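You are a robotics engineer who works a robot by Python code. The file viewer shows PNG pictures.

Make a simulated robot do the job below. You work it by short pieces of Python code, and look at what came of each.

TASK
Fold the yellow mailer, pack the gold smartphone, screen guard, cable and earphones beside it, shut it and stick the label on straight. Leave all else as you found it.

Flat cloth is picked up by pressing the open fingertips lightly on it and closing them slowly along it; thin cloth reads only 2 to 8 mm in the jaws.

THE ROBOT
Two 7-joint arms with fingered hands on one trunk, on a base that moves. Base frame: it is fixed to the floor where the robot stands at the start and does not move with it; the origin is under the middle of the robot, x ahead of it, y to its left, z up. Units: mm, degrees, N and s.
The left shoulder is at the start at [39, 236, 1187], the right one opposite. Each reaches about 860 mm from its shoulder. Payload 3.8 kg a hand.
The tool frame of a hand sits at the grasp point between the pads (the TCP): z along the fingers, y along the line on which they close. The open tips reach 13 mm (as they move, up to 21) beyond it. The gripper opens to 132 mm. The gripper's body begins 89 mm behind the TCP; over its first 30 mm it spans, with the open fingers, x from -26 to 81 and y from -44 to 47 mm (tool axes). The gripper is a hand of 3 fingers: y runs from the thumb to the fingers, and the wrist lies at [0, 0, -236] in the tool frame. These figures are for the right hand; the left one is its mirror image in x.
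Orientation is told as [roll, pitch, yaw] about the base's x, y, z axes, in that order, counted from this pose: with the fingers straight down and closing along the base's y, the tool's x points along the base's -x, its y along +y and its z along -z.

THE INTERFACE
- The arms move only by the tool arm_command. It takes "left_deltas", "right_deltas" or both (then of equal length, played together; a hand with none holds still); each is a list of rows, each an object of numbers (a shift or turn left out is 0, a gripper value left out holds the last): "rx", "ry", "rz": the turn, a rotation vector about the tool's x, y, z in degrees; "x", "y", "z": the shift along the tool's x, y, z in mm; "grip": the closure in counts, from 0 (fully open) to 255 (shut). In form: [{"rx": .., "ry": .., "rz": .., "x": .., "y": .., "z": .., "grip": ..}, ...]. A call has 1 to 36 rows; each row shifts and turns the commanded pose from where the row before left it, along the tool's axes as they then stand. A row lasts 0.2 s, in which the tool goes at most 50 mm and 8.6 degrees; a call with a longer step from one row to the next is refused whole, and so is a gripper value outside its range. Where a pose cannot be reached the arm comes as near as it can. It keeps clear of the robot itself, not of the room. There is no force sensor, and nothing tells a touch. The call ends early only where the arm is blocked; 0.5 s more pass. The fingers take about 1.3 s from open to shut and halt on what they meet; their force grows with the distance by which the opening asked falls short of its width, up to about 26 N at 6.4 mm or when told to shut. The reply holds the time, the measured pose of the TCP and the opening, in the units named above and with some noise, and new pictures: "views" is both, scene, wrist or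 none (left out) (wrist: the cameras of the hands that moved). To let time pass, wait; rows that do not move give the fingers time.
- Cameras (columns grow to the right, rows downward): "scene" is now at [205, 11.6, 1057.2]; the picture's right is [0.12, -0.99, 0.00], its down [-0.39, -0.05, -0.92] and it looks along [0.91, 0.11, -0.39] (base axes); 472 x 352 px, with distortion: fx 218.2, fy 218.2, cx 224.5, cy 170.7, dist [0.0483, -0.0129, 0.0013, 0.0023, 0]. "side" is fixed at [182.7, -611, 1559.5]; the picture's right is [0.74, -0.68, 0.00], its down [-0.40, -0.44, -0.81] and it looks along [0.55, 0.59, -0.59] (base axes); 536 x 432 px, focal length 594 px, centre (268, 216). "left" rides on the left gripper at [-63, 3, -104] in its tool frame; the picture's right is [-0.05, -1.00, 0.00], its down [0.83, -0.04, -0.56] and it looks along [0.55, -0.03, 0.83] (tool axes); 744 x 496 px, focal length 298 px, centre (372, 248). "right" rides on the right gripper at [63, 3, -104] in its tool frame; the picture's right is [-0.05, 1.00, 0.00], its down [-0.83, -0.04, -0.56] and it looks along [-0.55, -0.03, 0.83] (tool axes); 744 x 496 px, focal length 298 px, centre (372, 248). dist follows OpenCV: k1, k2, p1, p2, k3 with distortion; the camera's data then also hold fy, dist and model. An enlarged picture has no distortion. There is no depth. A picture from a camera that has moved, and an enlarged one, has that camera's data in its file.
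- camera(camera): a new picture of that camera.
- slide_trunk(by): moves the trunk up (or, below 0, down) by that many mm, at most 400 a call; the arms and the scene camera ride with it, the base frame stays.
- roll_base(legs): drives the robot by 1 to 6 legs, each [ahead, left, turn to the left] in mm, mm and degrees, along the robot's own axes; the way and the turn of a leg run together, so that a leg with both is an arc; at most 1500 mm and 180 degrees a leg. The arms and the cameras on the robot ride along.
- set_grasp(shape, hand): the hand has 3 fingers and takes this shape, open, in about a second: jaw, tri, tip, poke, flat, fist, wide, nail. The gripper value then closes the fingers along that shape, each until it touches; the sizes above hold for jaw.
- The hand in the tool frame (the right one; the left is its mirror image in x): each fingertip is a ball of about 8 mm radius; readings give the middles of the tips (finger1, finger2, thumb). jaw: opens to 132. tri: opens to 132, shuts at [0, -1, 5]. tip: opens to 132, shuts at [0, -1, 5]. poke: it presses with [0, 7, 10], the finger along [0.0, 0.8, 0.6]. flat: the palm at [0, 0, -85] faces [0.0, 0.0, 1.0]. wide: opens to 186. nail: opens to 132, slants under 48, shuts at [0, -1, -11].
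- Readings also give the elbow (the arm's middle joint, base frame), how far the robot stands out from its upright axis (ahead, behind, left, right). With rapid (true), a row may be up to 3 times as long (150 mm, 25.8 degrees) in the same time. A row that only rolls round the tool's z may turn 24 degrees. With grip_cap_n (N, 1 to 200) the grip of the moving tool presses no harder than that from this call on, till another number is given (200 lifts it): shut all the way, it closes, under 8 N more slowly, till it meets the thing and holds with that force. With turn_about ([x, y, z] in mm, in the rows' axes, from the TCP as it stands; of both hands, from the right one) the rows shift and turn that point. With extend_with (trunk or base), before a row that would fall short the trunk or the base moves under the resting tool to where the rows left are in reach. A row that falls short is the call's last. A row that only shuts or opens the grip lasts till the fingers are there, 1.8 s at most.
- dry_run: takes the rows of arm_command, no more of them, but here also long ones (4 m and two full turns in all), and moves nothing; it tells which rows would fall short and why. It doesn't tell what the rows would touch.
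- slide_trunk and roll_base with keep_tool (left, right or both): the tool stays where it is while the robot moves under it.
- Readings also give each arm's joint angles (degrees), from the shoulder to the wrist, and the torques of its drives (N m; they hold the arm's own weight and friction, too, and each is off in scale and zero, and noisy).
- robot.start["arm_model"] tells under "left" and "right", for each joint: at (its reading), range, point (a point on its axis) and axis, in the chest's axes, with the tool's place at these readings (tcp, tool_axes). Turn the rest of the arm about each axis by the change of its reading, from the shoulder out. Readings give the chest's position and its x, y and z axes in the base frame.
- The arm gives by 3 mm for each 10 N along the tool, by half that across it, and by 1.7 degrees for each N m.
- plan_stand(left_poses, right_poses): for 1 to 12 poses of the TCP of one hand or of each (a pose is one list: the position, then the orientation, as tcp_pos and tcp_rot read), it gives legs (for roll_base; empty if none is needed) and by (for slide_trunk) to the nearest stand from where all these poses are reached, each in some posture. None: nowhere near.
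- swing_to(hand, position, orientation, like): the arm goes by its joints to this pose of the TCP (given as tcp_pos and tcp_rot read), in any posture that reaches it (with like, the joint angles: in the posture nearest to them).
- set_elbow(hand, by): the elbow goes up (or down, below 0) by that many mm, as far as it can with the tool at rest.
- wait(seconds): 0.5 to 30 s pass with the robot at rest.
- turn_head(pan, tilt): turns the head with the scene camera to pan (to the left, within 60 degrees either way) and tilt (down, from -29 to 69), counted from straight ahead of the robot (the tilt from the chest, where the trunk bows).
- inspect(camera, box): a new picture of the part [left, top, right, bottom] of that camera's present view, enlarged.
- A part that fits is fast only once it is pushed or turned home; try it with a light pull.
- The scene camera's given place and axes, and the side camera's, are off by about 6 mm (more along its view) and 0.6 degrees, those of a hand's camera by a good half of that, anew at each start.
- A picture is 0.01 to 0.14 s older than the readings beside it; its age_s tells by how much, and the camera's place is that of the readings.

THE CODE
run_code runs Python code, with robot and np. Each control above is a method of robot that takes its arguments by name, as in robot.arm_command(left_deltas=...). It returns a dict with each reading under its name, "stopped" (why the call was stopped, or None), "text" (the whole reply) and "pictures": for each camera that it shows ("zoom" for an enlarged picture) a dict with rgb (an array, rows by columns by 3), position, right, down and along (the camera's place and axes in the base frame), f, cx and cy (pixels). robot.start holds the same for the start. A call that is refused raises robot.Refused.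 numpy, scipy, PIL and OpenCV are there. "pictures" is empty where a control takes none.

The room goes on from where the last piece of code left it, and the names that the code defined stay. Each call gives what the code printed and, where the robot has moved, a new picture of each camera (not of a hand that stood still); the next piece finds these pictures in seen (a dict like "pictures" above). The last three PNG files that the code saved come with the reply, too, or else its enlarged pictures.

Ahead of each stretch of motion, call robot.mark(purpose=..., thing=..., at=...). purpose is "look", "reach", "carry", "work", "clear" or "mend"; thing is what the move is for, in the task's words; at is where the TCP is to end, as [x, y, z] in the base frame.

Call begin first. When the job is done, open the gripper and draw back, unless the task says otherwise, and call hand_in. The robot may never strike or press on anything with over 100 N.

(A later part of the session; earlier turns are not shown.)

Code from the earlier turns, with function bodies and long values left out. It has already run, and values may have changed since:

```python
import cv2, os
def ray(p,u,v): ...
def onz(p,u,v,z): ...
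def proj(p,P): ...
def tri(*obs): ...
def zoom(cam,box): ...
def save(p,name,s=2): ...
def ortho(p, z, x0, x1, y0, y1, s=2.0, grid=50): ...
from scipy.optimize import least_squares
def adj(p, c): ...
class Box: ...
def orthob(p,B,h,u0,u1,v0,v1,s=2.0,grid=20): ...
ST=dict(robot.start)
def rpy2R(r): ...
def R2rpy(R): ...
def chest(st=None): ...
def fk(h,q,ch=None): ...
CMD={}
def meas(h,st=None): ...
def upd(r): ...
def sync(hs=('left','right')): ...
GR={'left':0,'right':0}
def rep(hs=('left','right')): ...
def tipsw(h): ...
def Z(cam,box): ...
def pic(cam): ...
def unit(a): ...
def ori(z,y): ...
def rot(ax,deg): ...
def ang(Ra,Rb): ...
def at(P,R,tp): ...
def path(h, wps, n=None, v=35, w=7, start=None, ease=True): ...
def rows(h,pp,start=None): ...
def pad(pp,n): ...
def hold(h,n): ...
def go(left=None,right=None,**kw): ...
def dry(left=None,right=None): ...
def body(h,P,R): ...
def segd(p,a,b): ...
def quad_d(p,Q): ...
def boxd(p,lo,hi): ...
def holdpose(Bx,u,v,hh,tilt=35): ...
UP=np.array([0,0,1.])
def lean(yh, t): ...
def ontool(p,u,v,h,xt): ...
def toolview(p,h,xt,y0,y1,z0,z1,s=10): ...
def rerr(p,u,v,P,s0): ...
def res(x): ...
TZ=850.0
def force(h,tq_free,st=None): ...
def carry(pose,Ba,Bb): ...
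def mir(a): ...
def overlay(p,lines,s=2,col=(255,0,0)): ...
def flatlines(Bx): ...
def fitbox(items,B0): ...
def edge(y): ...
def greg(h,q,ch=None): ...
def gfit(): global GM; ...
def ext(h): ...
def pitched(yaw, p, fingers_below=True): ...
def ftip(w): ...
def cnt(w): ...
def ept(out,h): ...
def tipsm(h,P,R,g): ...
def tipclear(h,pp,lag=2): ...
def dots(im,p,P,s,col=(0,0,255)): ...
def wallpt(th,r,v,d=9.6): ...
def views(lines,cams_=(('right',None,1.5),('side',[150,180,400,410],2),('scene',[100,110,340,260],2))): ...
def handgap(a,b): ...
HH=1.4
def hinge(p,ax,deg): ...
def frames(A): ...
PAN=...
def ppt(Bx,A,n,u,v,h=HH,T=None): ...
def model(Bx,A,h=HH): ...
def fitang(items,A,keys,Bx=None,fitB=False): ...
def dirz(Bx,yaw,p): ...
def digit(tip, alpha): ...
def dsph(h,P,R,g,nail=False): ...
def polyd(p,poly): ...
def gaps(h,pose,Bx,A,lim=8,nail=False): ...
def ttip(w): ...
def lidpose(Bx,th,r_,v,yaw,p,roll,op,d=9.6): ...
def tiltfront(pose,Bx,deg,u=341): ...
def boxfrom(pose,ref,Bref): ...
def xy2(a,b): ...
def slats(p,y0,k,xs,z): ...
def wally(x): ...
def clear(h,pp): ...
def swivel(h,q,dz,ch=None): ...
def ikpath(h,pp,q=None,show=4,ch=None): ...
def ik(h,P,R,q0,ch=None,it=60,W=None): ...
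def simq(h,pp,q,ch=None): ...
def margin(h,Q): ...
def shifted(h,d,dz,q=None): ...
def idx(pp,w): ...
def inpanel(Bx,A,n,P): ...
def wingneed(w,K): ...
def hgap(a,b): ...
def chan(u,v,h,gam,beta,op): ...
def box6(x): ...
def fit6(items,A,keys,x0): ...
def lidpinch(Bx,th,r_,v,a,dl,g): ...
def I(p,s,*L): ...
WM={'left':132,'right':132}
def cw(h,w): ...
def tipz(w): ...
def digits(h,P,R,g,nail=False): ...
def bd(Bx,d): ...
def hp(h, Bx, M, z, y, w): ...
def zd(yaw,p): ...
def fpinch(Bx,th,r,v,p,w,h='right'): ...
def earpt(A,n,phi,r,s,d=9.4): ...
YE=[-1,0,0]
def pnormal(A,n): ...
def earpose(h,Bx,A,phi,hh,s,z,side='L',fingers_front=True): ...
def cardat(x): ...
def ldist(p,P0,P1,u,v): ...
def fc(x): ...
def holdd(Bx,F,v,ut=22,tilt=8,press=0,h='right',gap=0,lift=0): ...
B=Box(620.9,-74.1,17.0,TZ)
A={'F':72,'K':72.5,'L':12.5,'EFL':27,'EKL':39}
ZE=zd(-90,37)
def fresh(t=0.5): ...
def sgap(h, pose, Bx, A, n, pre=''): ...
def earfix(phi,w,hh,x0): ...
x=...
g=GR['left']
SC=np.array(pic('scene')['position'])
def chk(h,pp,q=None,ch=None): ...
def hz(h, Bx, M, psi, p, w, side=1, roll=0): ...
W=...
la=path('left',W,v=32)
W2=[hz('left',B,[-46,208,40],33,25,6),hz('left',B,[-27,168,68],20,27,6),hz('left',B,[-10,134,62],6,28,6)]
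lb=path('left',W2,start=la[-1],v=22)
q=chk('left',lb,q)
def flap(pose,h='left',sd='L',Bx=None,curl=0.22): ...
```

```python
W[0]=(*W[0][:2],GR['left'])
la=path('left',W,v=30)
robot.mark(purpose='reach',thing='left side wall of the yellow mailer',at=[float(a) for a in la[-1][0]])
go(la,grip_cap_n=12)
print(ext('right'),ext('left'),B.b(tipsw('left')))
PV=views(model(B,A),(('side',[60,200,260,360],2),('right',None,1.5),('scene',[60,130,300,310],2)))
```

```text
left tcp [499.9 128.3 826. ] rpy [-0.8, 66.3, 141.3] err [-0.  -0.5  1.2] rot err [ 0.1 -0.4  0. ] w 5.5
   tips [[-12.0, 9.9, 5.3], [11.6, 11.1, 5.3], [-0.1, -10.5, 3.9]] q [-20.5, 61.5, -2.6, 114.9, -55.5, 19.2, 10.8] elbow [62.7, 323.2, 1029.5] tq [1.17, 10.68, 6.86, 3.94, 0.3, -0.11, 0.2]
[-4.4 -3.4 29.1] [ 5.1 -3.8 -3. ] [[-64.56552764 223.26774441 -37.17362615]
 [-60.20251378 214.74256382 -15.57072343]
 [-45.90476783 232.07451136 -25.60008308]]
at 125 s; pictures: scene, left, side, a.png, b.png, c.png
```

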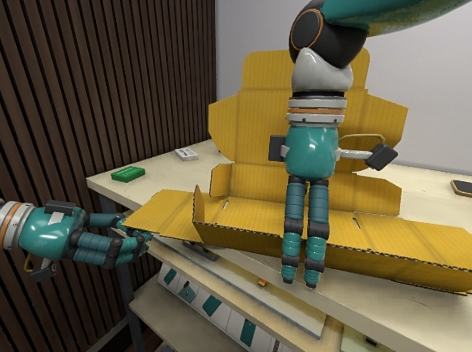

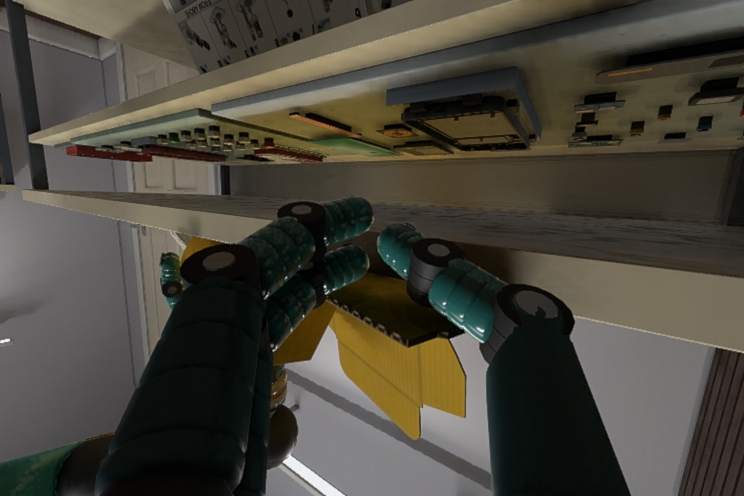

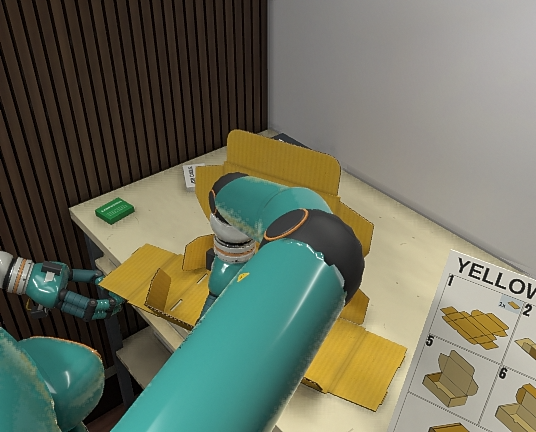

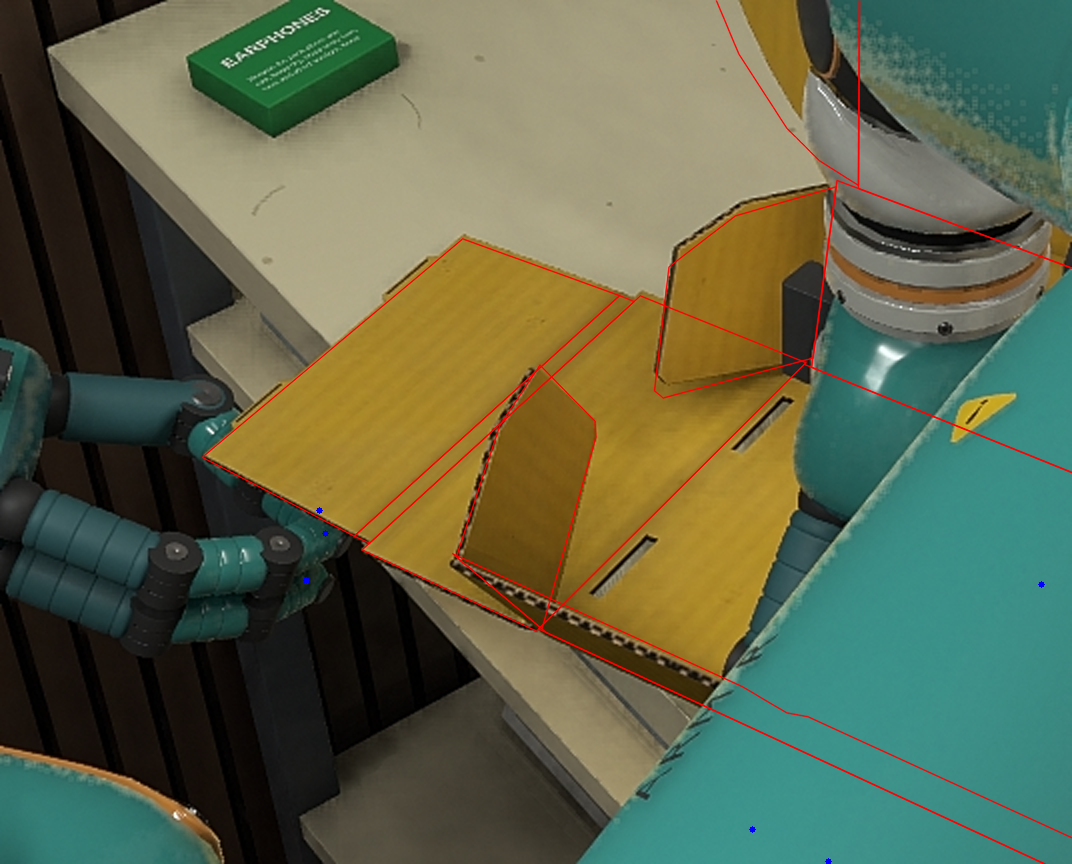

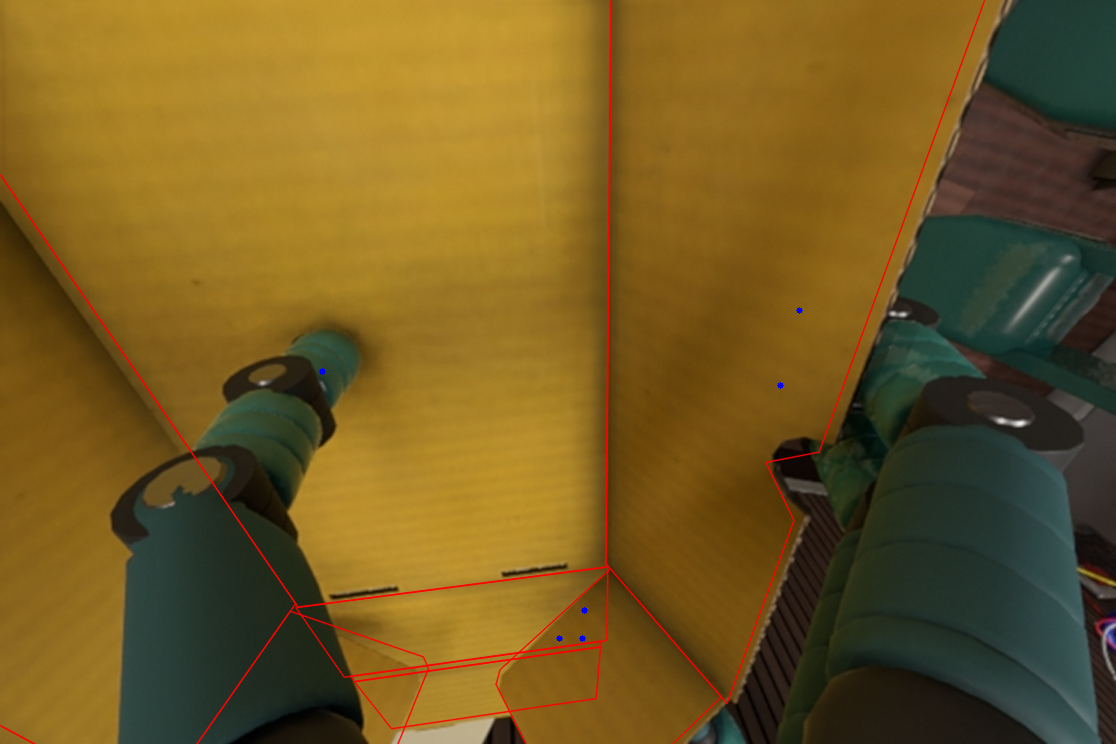

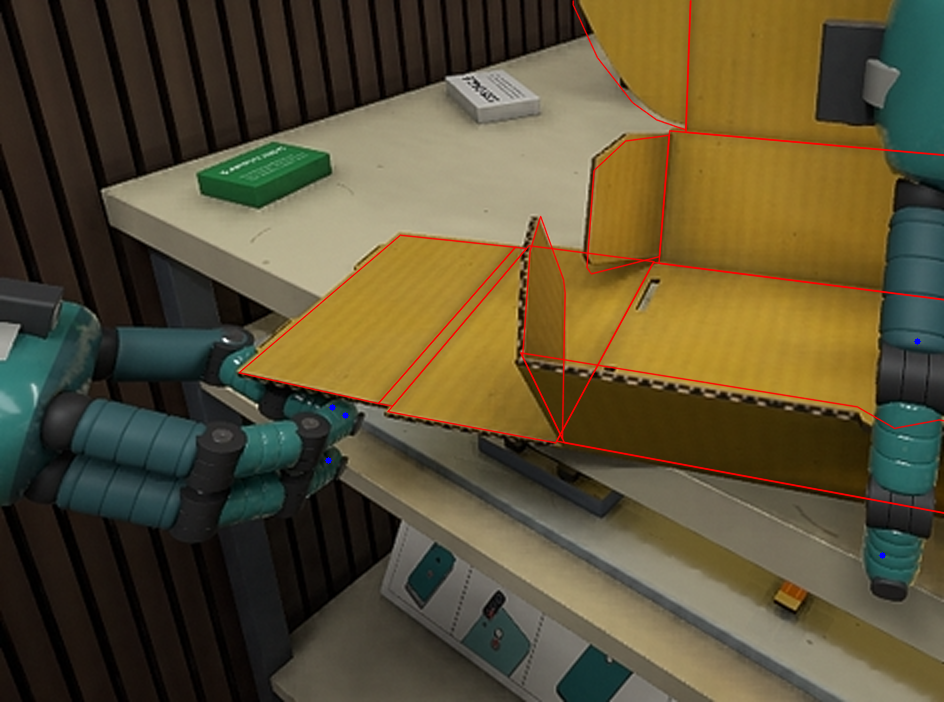

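```python
A.update(K=69.5)
W2=[hz('left',B,[-44,222,5],35,24,6),hz('left',B,[-36,206,42],32,25,6),hz('left',B,[-22,168,68],20,27,6),hz('left',B,[-10,135,62],6,28,6)]
lb=path('left',W2,v=20)
chk('left',lb);clear('left',lb)
robot.mark(purpose='work',thing='left side wall of the yellow mailer',at=[float(a) for a in lb[-1][0]])
go(lb)
print(ext('right'),ext('left'),B.b(tipsw('left')))
A.update(SL=86,S1L=0,S2L=0,EFL=87,EKL=87)
PV=views(model(B,A),(('side',[100,190,260,350],2),('right',None,1.5),('scene',[90,110,300,270],2)))
```

```text
left n 10 err 0.0 margin (22, 4) elbow-wall 17 wrist-wall 110 wrist-head 415 maxdq 8.0 q [ 15.  74. -17. 106. -52.  45.  19.] elbow [ 210.  345. 1074.]
left clear {'card': 414, 'printer': 254, 'table': 14, 'wall': 112}
left tcp [572.1  56.  914.3] rpy [0.0, 62.0, 113.0] err [1.8 0.3 0.2] rot err [ 0.  0. -0.] w 5.1
   tips [[-11.8, 11.2, 4.8], [11.5, 10.3, 4.7], [-0.6, -11.9, 3.8]] q [15.4, 74.5, -17.5, 106.3, -51.4, 44.5, 18.8] elbow [210.1, 349.5, 1073.2] tq [7.06, 12.7, 7.65, 3.28, 0.43, -0.19, 0.23]
[ 5.3  2.2 24.8] [ 2.  -1.5 -0.6] [[-19.90481445 138.80675476  51.6277549 ]
 [-17.87556988 128.10987731  72.24738097]
 [  3.52596735 136.87019579  61.98623951]]
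at 127 s; pictures: scene, right, left, side, a.png, b.png, c.png
```

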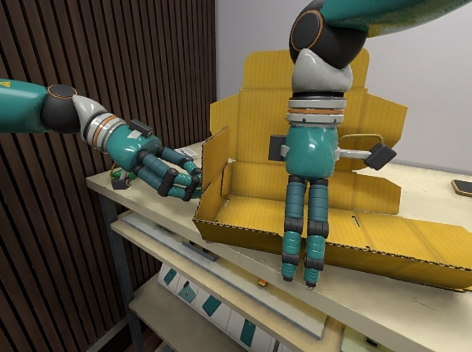

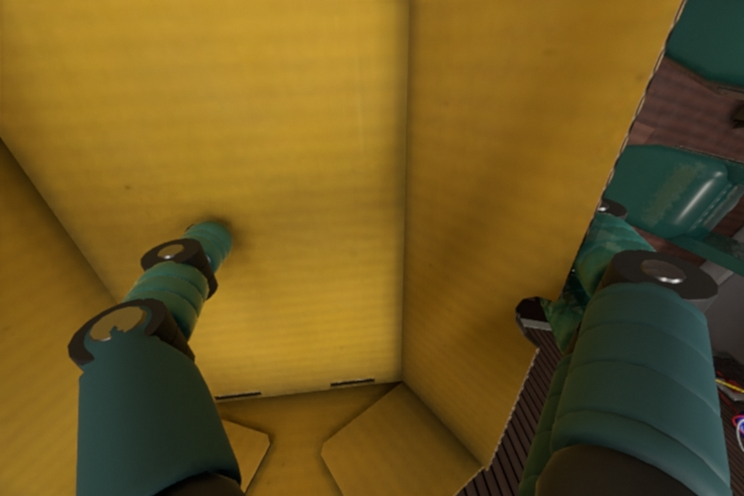

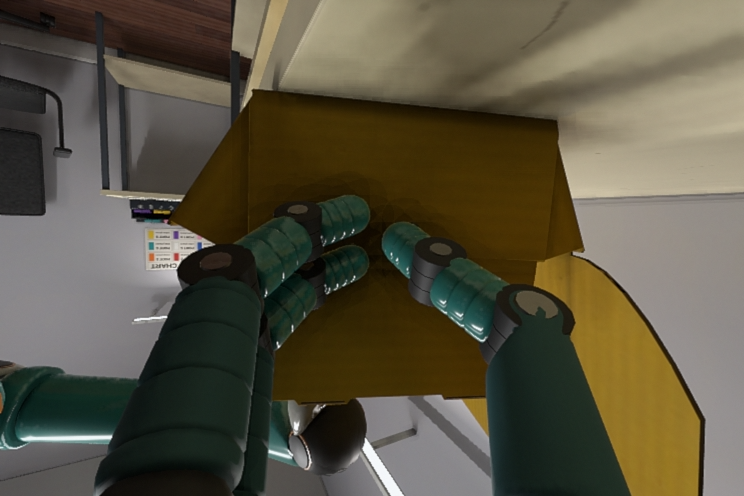

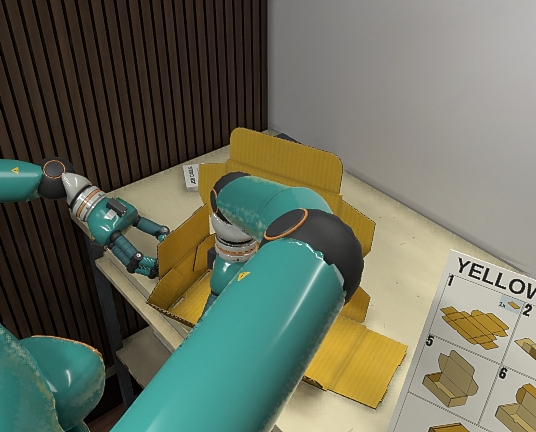

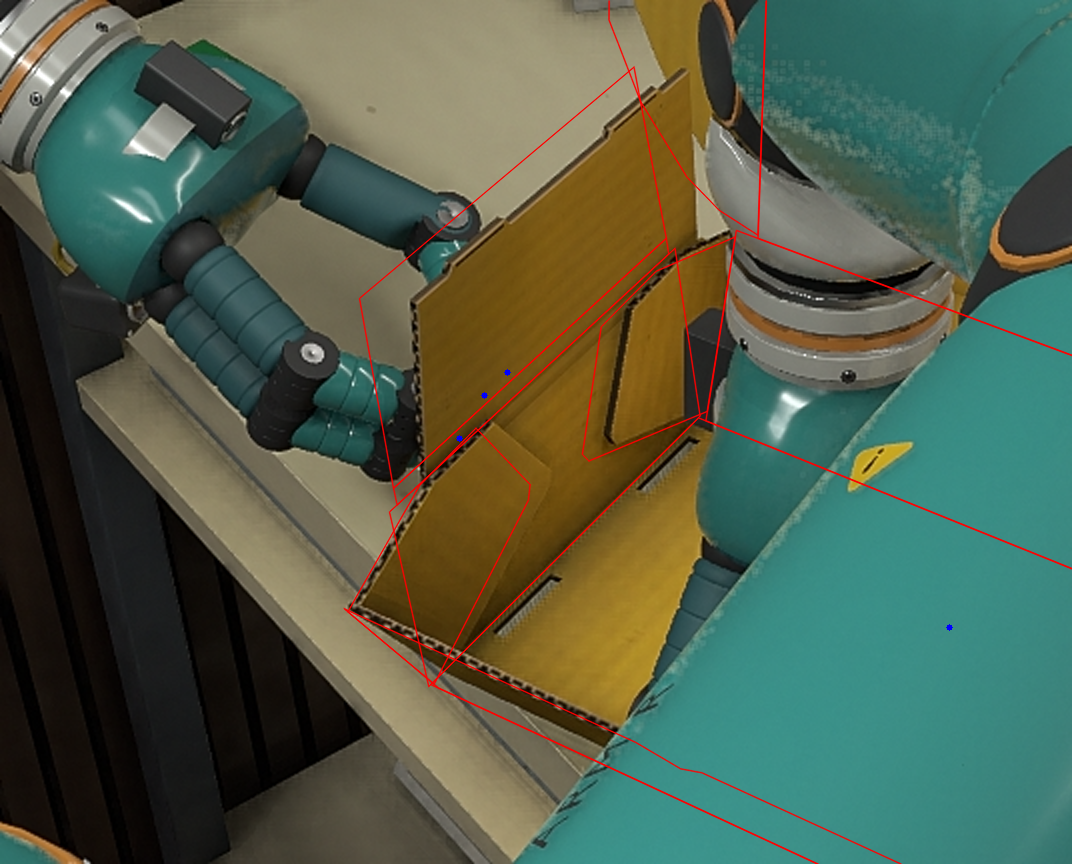

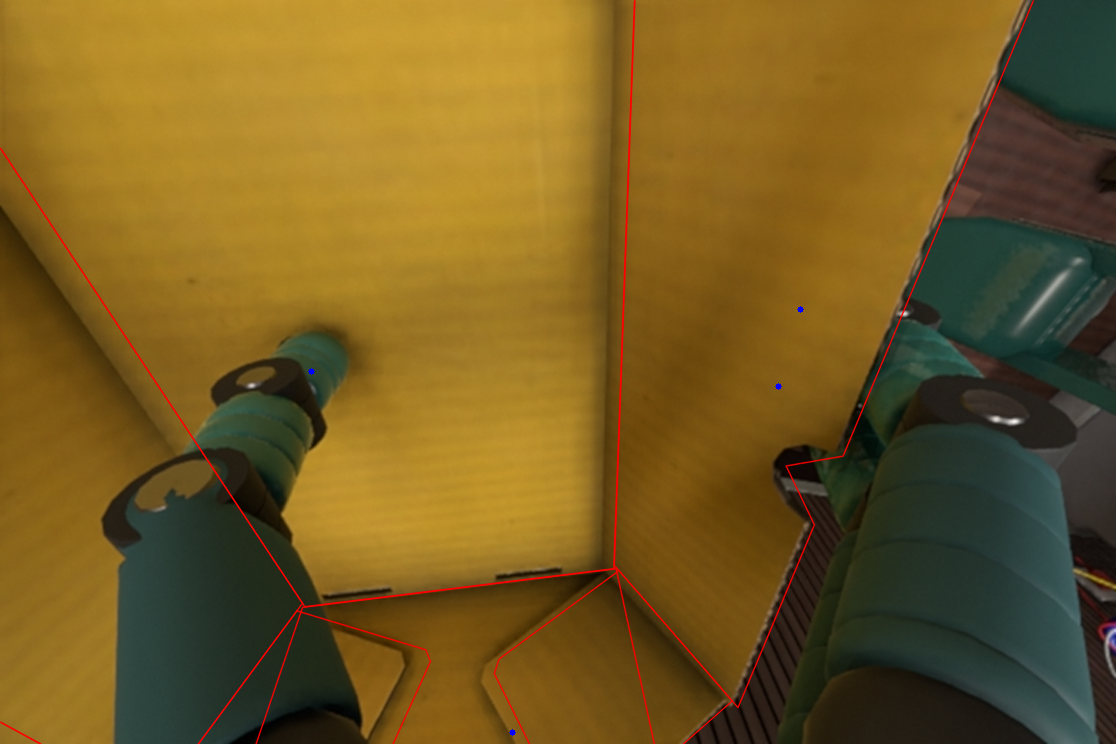

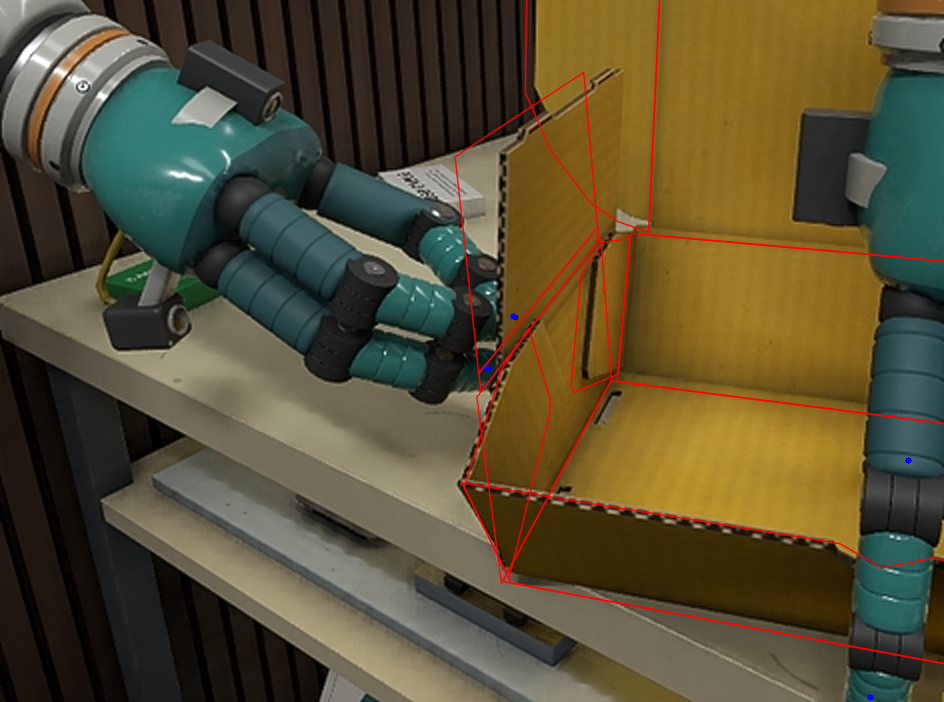

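```python
pl=pic('left');save(pl,'a.png',2);psd=PV['side'];ps=PV['scene'];pr=PV['right']
it=I(pl,1,(253,90,('SL',-72,117,0)),(557,120,('SL',72,117,0)),(169,222,('F',-140,113)),(583,251,('K',139.8,113)),(548,260,('SL',72,185.7,0)),(703,419,('WL',201,165)))
it+=I(psd,2,(686,70,('S2L',65.5,259.3)),(413,301,('S2L',-65.5,259.3)),(352,606,('F',-140,113)),(696,439,('base',52,109.6,2.8)),(641,490,('base',23,109.6,2.8)),(557,578,('base',-23,109.6,2.8)),(497,634,('base',-52,109.6,2.8)),(492,423,('EFL',-122,180,2.8)),(626,307,('EKL',122,180)))
it+=I(ps,2,(620,69,('S2L',65.5,259.3)),(502,151,('S2L',-65.5,259.3)),(460,484,('F',-140,113)),(618,393,('base',52,109.6,2.8)),(603,423,('base',23,109.6,2.8)))
it+=I(pr,1.5,(324,597,('base',52,109.6,2.8)),(391,590,('base',23,109.6,2.8)),(496,578,('base',-23,109.6,2.8)),(561,570,('base',-52,109.6,2.8)))
A1,B1=fitang(it,A,['F','K','L','EFL','EKL','SL'],B,True)
print(B1.b(tipsw('right')),B1.b(tipsw('left')));rep(('right',))
```

```text
{'F': np.float64(57.2), 'K': np.float64(67.3), 'L': np.float64(11.2), 'EFL': np.float64(91.0), 'EKL': np.float64(89.2), 'SL': np.float64(91.3), 'x': np.float64(627.1), 'y': np.float64(-71.5), 'yaw': np.float64(16.5)} [ 0.3  3.   0.9  3.   0.4  2.2  0.   0.5 -3.1  1.6  0.   0.  -0.7 -1.1
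 -0.6 -1.4 -1.4  0.6 -0.6  0.5  0.4  0.5 -0.4 -0.4  0.4 -0.2 -0.2  0.5
  0.1 -0.1  0.1  0.3  0.8  0.2  0.4  0.3  0.  -0.5 -0.9  0.5  0.4  1.
  0.2  0.6 -0.7  0.6 -1.5  0.9]
[[-119.61513602  -26.4624671    22.98964981]
 [-119.14013815   -1.96139109   23.65421822]
 [  13.12720642  -14.01877495   12.67291345]] [[-27.82985853 137.89960099  51.6277549 ]
 [-25.70231969 127.22183909  72.24738097]
 [ -4.38225701 136.17861882  61.98623951]]
right tcp [ 579.4 -100.4  872.7] rpy [5.8, -0.3, 106.9] err [ 5.5  4.3 15.2] rot err [ 1.5 -3.9 -0.1] w 113.3
   tips [[11.8, 65.5, 6.3], [-12.7, 64.9, 5.7], [0.4, -67.7, 3.2]] q [111.5, 11.1, -104.6, 64.6, 118.4, -68.4, -129.7] elbow [481.5, -341.0, 1220.6] tq [3.12, -0.31, -0.79, 1.01, 0.86, -0.8, 0.06]
at 127 s; pictures: a.png
```

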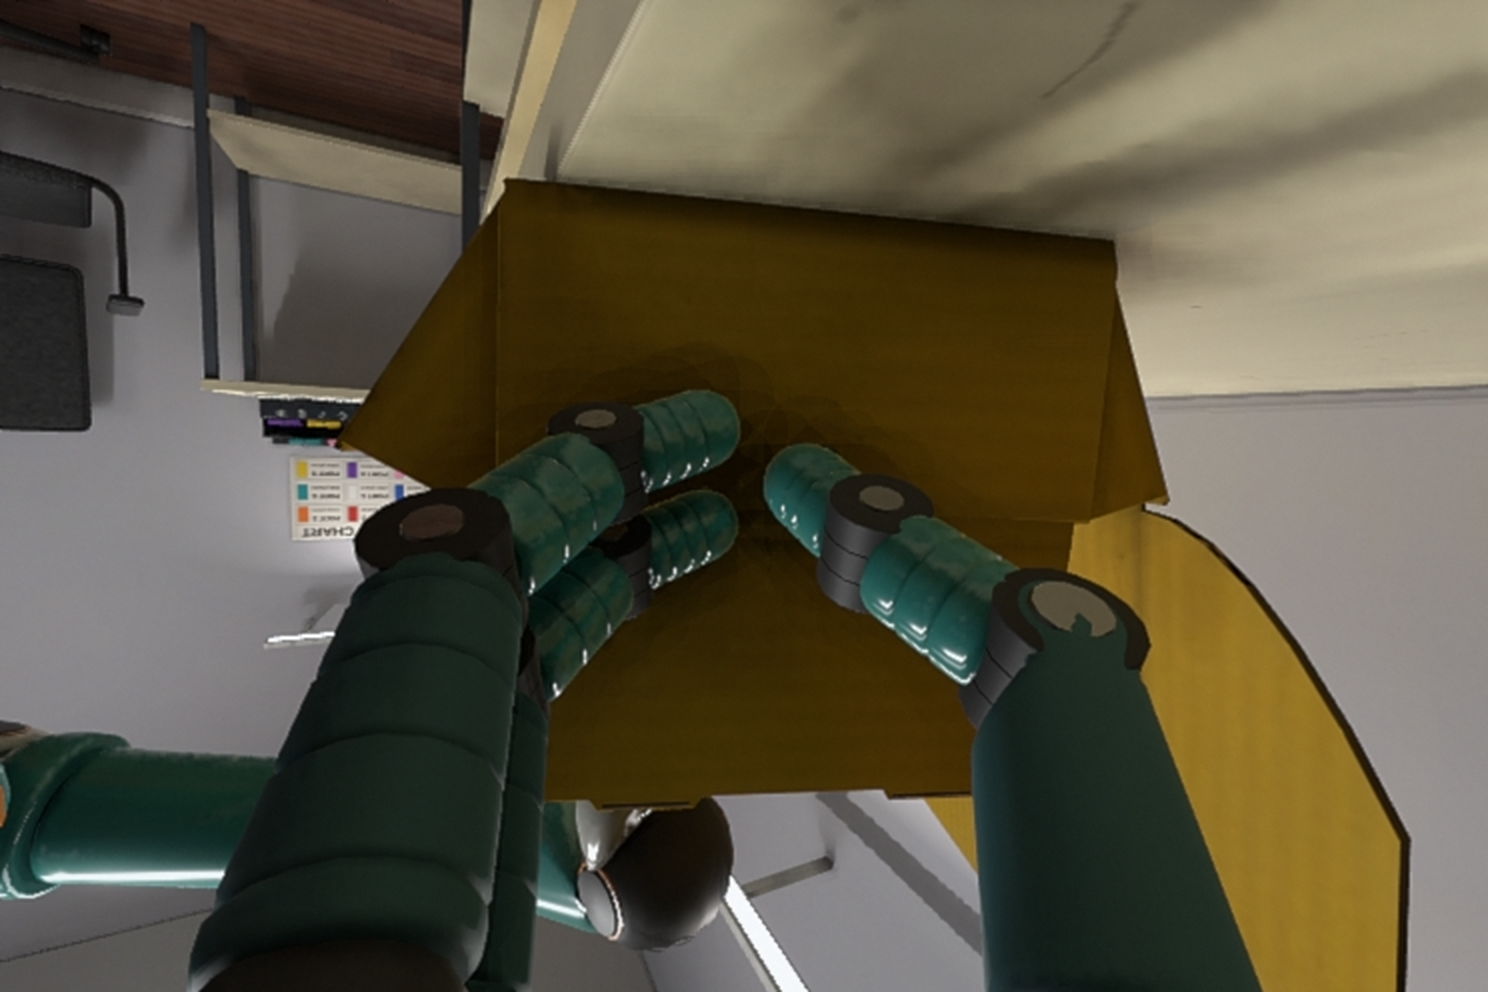

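```python
B=Box(627.1,-71.5,16.5,TZ);A={'F':57,'K':67.3,'L':11,'EFL':90,'EKL':90,'SL':91}
def roll1(h,Bx,Ax,T,w,rho,z0,sd='L',pre='f',gap=0):
    # thumb tip at T (box frame), fingers on the inner wall at rho from its hinge
    sv=1 if sd=='L' else -1;T=np.array(T,float);Tm=frames(Ax)['S2'+sd]
    def mk(d):
        Fm=(Tm@np.array([0,sv*(192+rho),HH-d,1]))[:3]
        Fm[0]=T[0]-np.sqrt(max(1,(w+17)**2-((Fm-T)[1:]**2).sum()))
        y=unit(Fm-T);z=np.array(z0,float);z=unit(z-y*(z@y))
        return hp(h,Bx,(Fm+T)/2,z,y,w)
    d=12.
    for k in range(6): d-=sgap(h,mk(d),Bx,Ax,'S2'+sd,pre)[0]-gap if sgap(h,mk(d),Bx,Ax,'S2'+sd,pre)[0]<40 else 0
    return mk(d)
def showp(h,p,Bx,Ax,lim=7):
    S={n:c for c,r_,n in dsph(h,*p) if n.endswith('tip')}
    print({k[:2]:np.round(Bx.b(c)).tolist() for k,c in S.items()},'z',np.round(Bx.R.T@p[1][:,2],2),gaps(h,p,Bx,Ax,lim))
WY=88
AU={**A,'F':88,'K':88,'L':3,'SL':90}
steps=[({**A,'F':80,'SL':89,'S1L':8,'S2L':4},[104,129,40],12,zd(-90,15)),
({**A,'F':88,'SL':89,'S1L':8,'S2L':4},[103,103,40],14,zd(-90,15)),
({**AU,'S1L':9,'S2L':5},[81,103,42],16,zd(-90,17)),
({**AU,'S1L':30,'S2L':20},[81,103,42],19,zd(-90,25)),
({**AU,'S1L':52,'S2L':31},[81,103,42],22,zd(-90,36)),
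({**AU,'S1L':68,'S2L':42},[81,103,42],26,zd(-90,46))]
WP=[]
for Ax,T,rho,z0 in steps:
    p=roll1('left',B,Ax,T,WY,rho,z0);WP.append(p);showp('left',p,B,Ax)
la=path('left',WP,v=15,w=5);q=chk('left',la);clear('left',la)
hR=holdd(B,87,-14,ut=13,tilt=12);print(132*(1-hR[2]/255),hgap(la[-1],hR),gaps('right',hR,B,steps[-1][0],15))
```

```text
{'f1': [7.0, 127.0, 81.0], 'f2': [18.0, 121.0, 101.0], 'th': [104.0, 129.0, 40.0]} z [-0.07 -0.97 -0.22] {'SL': (5, 'f1 tip'), 'S1L': (2, 'f1 tip'), 'S2L': (0, 'f2 tip')}
{'f1': [9.0, 126.0, 83.0], 'f2': [20.0, 121.0, 103.0], 'th': [103.0, 103.0, 40.0]} z [-0.29 -0.95 -0.1 ] {'K': (5, 'th tip'), 'SL': (6, 'f1 tip'), 'S1L': (2, 'f1 tip'), 'S2L': (0, 'f2 tip'), 'table': (3, 'cam')}
{'f1': [-13.0, 124.0, 85.0], 'f2': [-2.0, 118.0, 105.0], 'th': [81.0, 103.0, 42.0]} z [-0.28 -0.95 -0.14] {'K': (-1, 'th tip'), 'EKL': (4, 'th tip'), 'SL': (6, 'th dist'), 'S1L': (3, 'f1 tip'), 'S2L': (0, 'f2 tip')}
{'f1': [-13.0, 112.0, 90.0], 'f2': [-1.0, 103.0, 109.0], 'th': [81.0, 103.0, 42.0]} z [-0.23 -0.93 -0.29] {'K': (-1, 'th tip'), 'EKL': (4, 'th tip'), 'SL': (6, 'th dist'), 'S1L': (5, 'f1 tip'), 'S2L': (0, 'f1 tip')}
{'f1': [-15.0, 97.0, 86.0], 'f2': [-3.0, 85.0, 103.0], 'th': [81.0, 103.0, 42.0]} z [-0.18 -0.85 -0.5 ] {'K': (-1, 'th tip'), 'EKL': (4, 'th dist'), 'SL': (5, 'th dist'), 'S2L': (0, 'f1 tip'), 'WL': (-11, 'body')}
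{'f1': [-18.0, 87.0, 75.0], 'f2': [-8.0, 71.0, 90.0], 'th': [81.0, 103.0, 42.0]} z [-0.11 -0.73 -0.68] {'K': (-1, 'th tip'), 'EKL': (4, 'th dist'), 'SL': (5, 'th dist'), 'S2L': (0, 'f1 tip'), 'WL': (-12, 'body')}
left n 21 err 0.0 margin (21, 6) elbow-wall 30 wrist-wall 58 wrist-head 448 maxdq 11.0 q [ 50.  69. -41.  89. -61.  63.  54.] elbow [ 331.  308. 1098.]
left clear {'card': 360, 'printer': 148, 'table': 4, 'wall': 60}
81.0 39 {'base': (0, 'th tip'), 'F': (1, 'f1 mid'), 'T': (6, 'body'), 'table': (3, 'th tip')}
at 127 s; pictures: none, as the robot has not moved
```

```python
steps=[({**A,'F':80,'SL':89,'S1L':8,'S2L':4},[106,129,47],10,zd(-90,24)),
({**A,'F':88,'SL':89,'S1L':8,'S2L':4},[105,104,47],11,zd(-90,24)),
({**AU,'S1L':9,'S2L':5},[81,104,48],14,zd(-90,23)),
({**AU,'S1L':30,'S2L':20},[81,104,48],17,zd(-90,23)),
({**AU,'S1L':52,'S2L':31},[81,104,48],21,zd(-90,24)),
({**AU,'S1L':68,'S2L':42},[81,104,48],26,zd(-90,28))]
WP=[]
for Ax,T,rho,z0 in steps:
    p=roll1('left',B,Ax,T,WY,rho,z0);WP.append(p);showp('left',p,B,Ax,9)
la=path('left',WP[:2],v=15,w=5);q=chk('left',la);clear('left',la)
for p in la: print(flap(p,curl=0.1),gaps('left',p,B,{k:A[k] for k in('F','K','L','EKL','EFL')}|{'SL':-1},7))
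lb=path('left',WP[2:],start=la[-1],v=15,w=5);q=chk('left',lb,q);clear('left',lb)
```

```text
{'f1': [5.0, 131.0, 79.0], 'f2': [15.0, 122.0, 100.0], 'th': [106.0, 129.0, 47.0]} z [-0.13 -0.93 -0.35] {'SL': (7, 'f1 tip'), 'S1L': (5, 'f1 tip'), 'S2L': (0, 'f2 tip')}
{'f1': [8.0, 131.0, 80.0], 'f2': [16.0, 121.0, 101.0], 'th': [105.0, 104.0, 47.0]} z [-0.34 -0.9  -0.28] {'K': (4, 'th tip'), 'EKL': (8, 'th tip'), 'SL': (7, 'f1 tip'), 'S1L': (5, 'f1 tip'), 'S2L': (0, 'f2 tip')}
{'f1': [-16.0, 127.0, 83.0], 'f2': [-8.0, 118.0, 104.0], 'th': [81.0, 104.0, 48.0]} z [-0.31 -0.91 -0.26] {'K': (-1, 'th tip'), 'EKL': (3, 'th tip'), 'SL': (6, 'th tip'), 'S1L': (4, 'f1 tip'), 'S2L': (0, 'f2 tip')}
{'f1': [-16.0, 113.0, 88.0], 'f2': [-6.0, 105.0, 108.0], 'th': [81.0, 104.0, 48.0]} z [-0.21 -0.93 -0.29] {'K': (-1, 'th tip'), 'EKL': (3, 'th tip'), 'SL': (5, 'th dist'), 'S1L': (3, 'f1 tip'), 'S2L': (0, 'f1 tip')}
{'f1': [-17.0, 97.0, 86.0], 'f2': [-6.0, 88.0, 106.0], 'th': [81.0, 104.0, 48.0]} z [-0.08 -0.93 -0.37] {'K': (-1, 'th tip'), 'EKL': (3, 'th dist'), 'SL': (4, 'th dist'), 'S1L': (8, 'f1 dist'), 'S2L': (0, 'f1 tip'), 'WL': (7, 'body')}
{'f1': [-19.0, 84.0, 74.0], 'f2': [-10.0, 74.0, 93.0], 'th': [81.0, 104.0, 48.0]} z [ 0.05 -0.87 -0.49] {'K': (-1, 'th tip'), 'EKL': (2, 'th dist'), 'SL': (4, 'th dist'), 'S1L': (7, 'f1 mid'), 'S2L': (0, 'f1 tip')}
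left n 10 err 0.0 margin (20, 6) elbow-wall 31 wrist-wall 63 wrist-head 450 maxdq 7.0 q [ 53.  52. -33.  47. -43.  94.  15.] elbow [ 378.  246. 1043.]
left clear {'card': 412, 'printer': 140, 'table': 24, 'wall': 66}
(np.float64(88.0), {'S1L': (0, 'f2 tip')}) {}
(np.float64(88.0), {'S1L': (-1, 'f2 tip'), 'S2L': (-1, 'f2 tip')}) {}
(np.float64(89.0), {'S2L': (0, 'f2 tip')}) {}
(np.float64(89.0), {'S2L': (-1, 'f2 tip')}) {}
(np.float64(90.0), {'S2L': (0, 'f2 tip')}) {}
(np.float64(90.0), {'S2L': (0, 'f2 tip')}) {}
(np.float64(88.0), {'S2L': (-2, 'f2 tip')}) {}
(np.float64(88.0), {'S2L': (-1, 'f2 tip')}) {}
(np.float64(89.0), {'S2L': (0, 'f2 tip')}) {'K': (6, 'th tip')}
(np.float64(89.0), {'S2L': (-2, 'f2 tip')}) {'K': (4, 'th tip')}
left n 9 err 0.0 margin (24, 6) elbow-wall 46 wrist-wall 72 wrist-head 447 maxdq 7.0 q [ 35.  70. -32.  95. -53.  49.  43.] elbow [ 283.  324. 1071.]
left clear {'card': 362, 'printer': 153, 'table': 24, 'wall': 74}
at 127 s; pictures: none, as the robot has not moved
```

```python
def thumbcmd(h):
    P,R=CMD[h];w=WM[h]*(1-GR[h]/255);return P+R@np.array([0,-8.5-w/2,tipz(w)])
def holdw(h,Bx,Tb,w,tilt):
    t=np.radians(tilt);y=np.array([-np.cos(t),0,np.sin(t)]);z=np.array([-np.sin(t),0,-np.cos(t)])
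    return hp(h,Bx,np.array(Tb,float)+y*(w+17)/2,z,y,w)
TR=B.b(thumbcmd('right'));print(TR)
ra=path('right',[holdw('right',B,TR,80,14.5)],n=10)
chk('right',ra)
robot.mark(purpose='work',thing='front and back walls of the yellow mailer',at=[float(a) for a in la[-1][0]])
go(pad(la,16),pad(ra,16),grip_cap_n=18)
print(ext('right'),ext('left'),B.b(tipsw('left')),B.b(tipsw('right')))
A=dict(steps[1][0])
PV=views(model(B,A),(('side',[100,190,260,350],2),('left',None,1.5),('scene',[90,110,330,290],2)))
```

```text
[  2.82811611 -16.15010986  -8.2       ]
right n 10 err 0.0 margin (24, 2) elbow-wall 663 wrist-wall 437 wrist-head 304 maxdq 2.0 q [ 106.    2. -103.   41.  123.  -82. -143.] elbow [ 466. -303. 1175.]
left tcp [650.2  61.1 920.4] rpy [56.1, 60.3, 145.6] err [-0.6  1.4  0.4] rot err [-0.  -0.1  0.2] w 87.7
   tips [[-12.0, 50.8, 4.8], [12.0, 50.7, 5.6], [-0.6, -52.6, 4.9]] q [52.6, 51.8, -32.8, 47.4, -43.2, 94.3, 15.1] elbow [380.1, 247.5, 1042.9] tq [14.52, 10.26, 5.86, 2.77, 0.79, 0.0, 0.24]
right tcp [598.4 -93.7 874.5] rpy [10.6, -0.5, 106.5] err [ 7.9  5.5 16.2] rot err [ 1.6 -3.6 -0. ] w 76.7
   tips [[12.0, 48.3, 5.4], [-12.5, 47.6, 4.9], [-0.3, -49.0, 2.1]] q [108.2, 4.5, -102.2, 46.5, 121.7, -78.5, -139.5] elbow [470.8, -314.5, 1193.7] tq [1.17, -1.04, -1.37, 2.93, 0.77, -0.89, 0.26]
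[ 8.5  3.3 28.5] [-0.9  0.2  0.4] [[  9.34739083 131.42928125  79.54082001]
 [ 16.66465056 121.46097684 100.12578096]
 [104.64710834 105.47432923  46.8937021 ]] [[-82.2923817  -25.16531561  27.97214472]
 [-81.51235128  -0.66941362  28.54863276]
 [ 13.95426723 -12.7378985   13.42525936]]
at 131 s; pictures: scene, right, left, side, a.png, b.png, c.png
```

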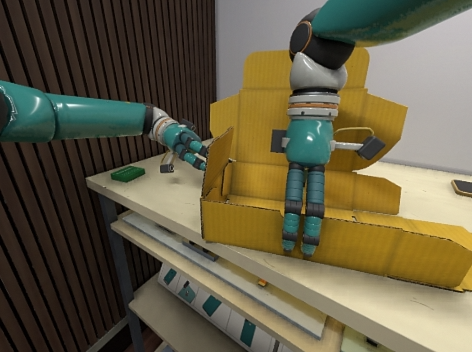

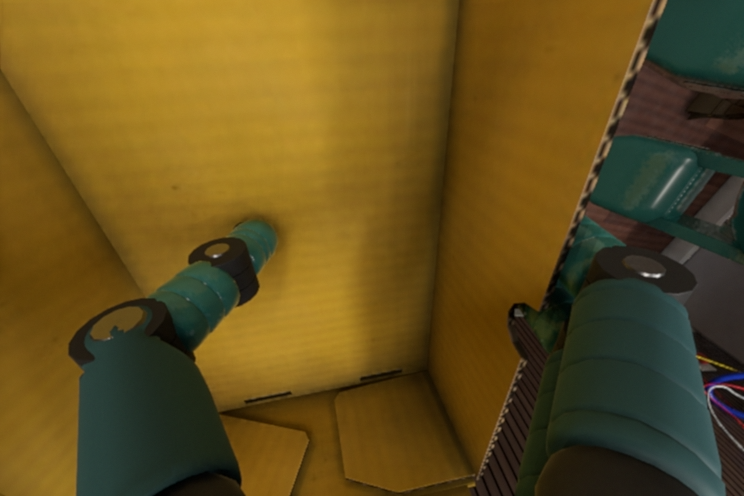

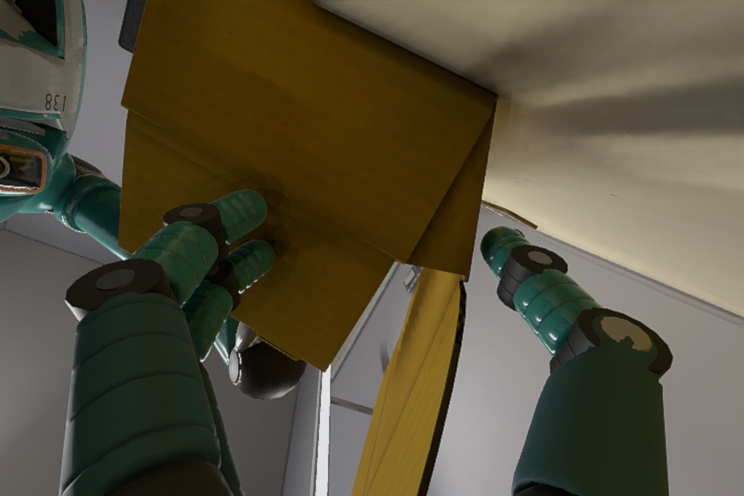

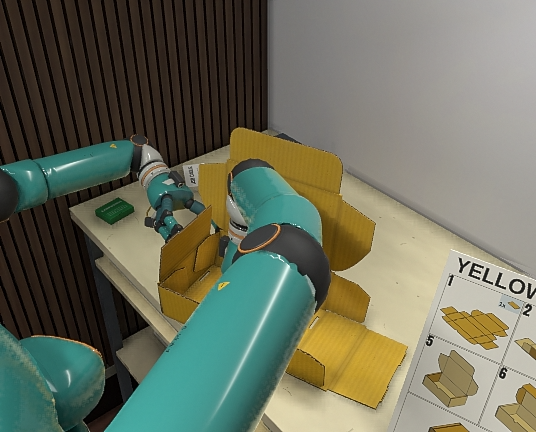

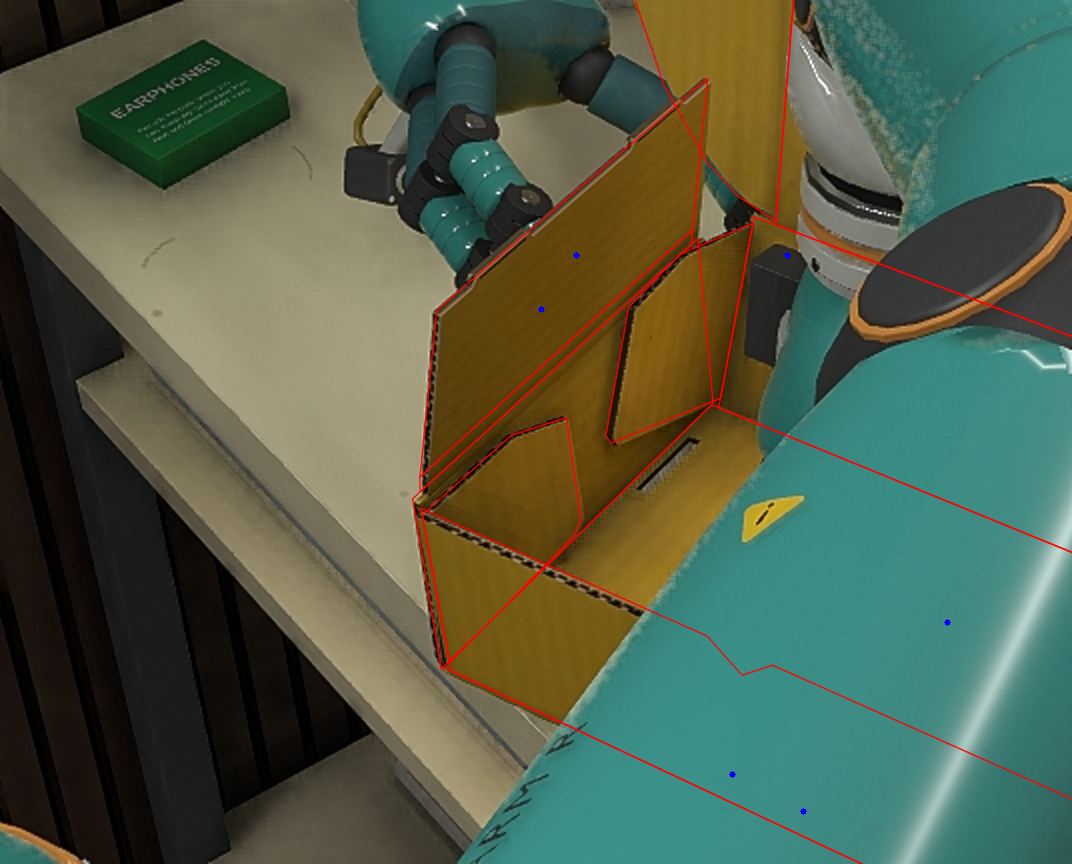

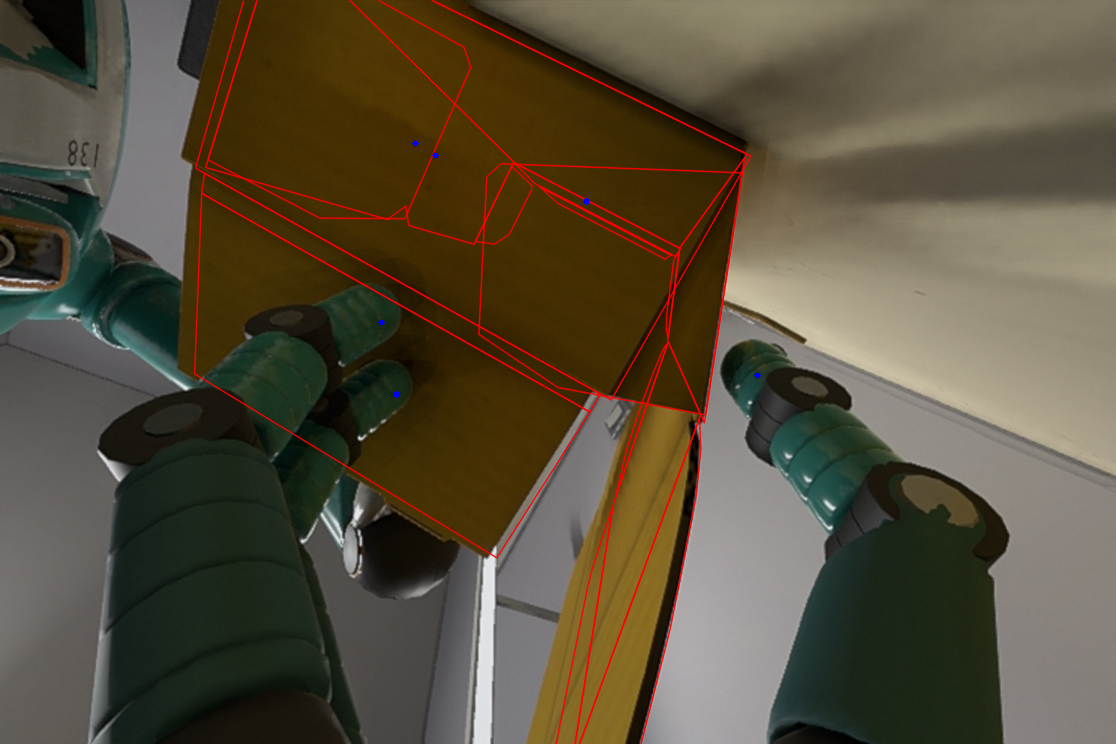

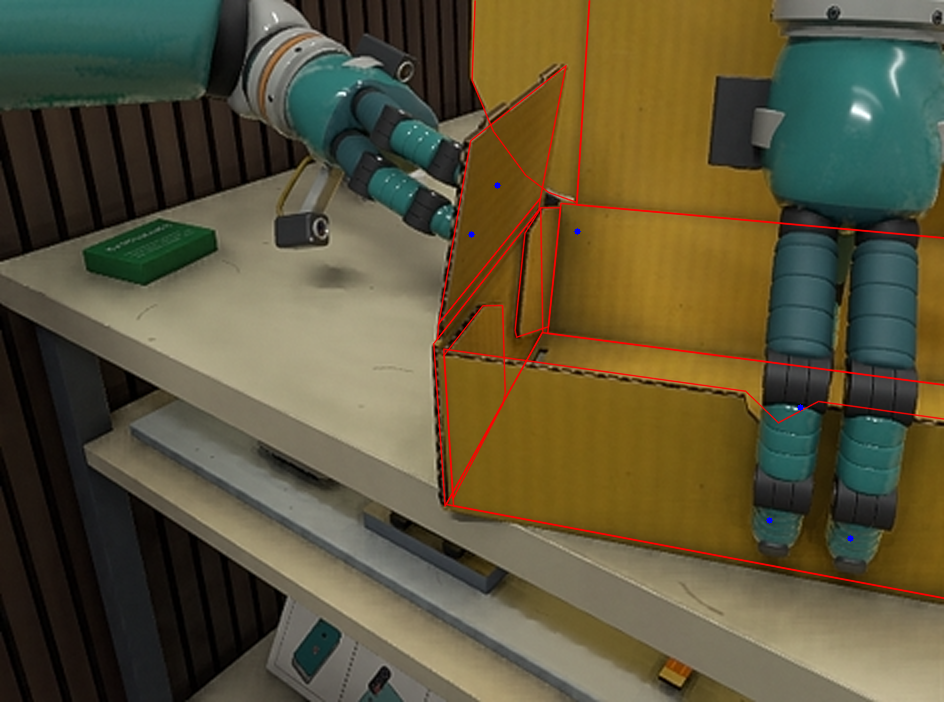

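```python
p=roll1('left',B,{**AU,'S1L':12,'S2L':7},[80,104,48],WY,14,zd(-90,23))
lb=path('left',[(*p[:2],GR['left'])],n=5)
robot.mark(purpose='work',thing='back wall of the yellow mailer',at=[float(a) for a in lb[-1][0]])
go(lb)
print(ext('right'),ext('left'),B.b(tipsw('left')),B.b(tipsw('right')))
A={**AU,'S1L':12,'S2L':7}
PV=views(model(B,A),(('side',[100,190,260,350],2),('left',None,1.5),('right',None,1.5)))
```

```text
left tcp [631.1  51.  922.9] rpy [57.9, 59.4, 150.9] err [3.7 1.4 0.8] rot err [ 0.1 -0.3  0.1] w 88.4
   tips [[-12.2, 52.1, 5.4], [11.8, 51.7, 4.6], [-0.3, -54.9, 4.5]] q [43.8, 56.9, -29.8, 63.9, -40.6, 84.2, 21.2] elbow [336.7, 277.3, 1032.1] tq [11.51, 10.59, 5.99, 4.65, 0.87, 0.69, 0.28]
[ 8.3  3.1 28.8] [3.2 1.8 0.3] [[-13.61839182 123.56240261  83.4047957 ]
 [ -4.48649913 115.50962844 104.1065194 ]
 [ 86.08857491 104.10183469  47.7505241 ]] [[-82.07221622 -25.12623671  27.97214472]
 [-81.2921858   -0.63033472  28.54863276]
 [ 14.17443271 -12.6988196   13.42525936]]
at 133 s; pictures: scene, left, side, a.png, b.png, c.png
```

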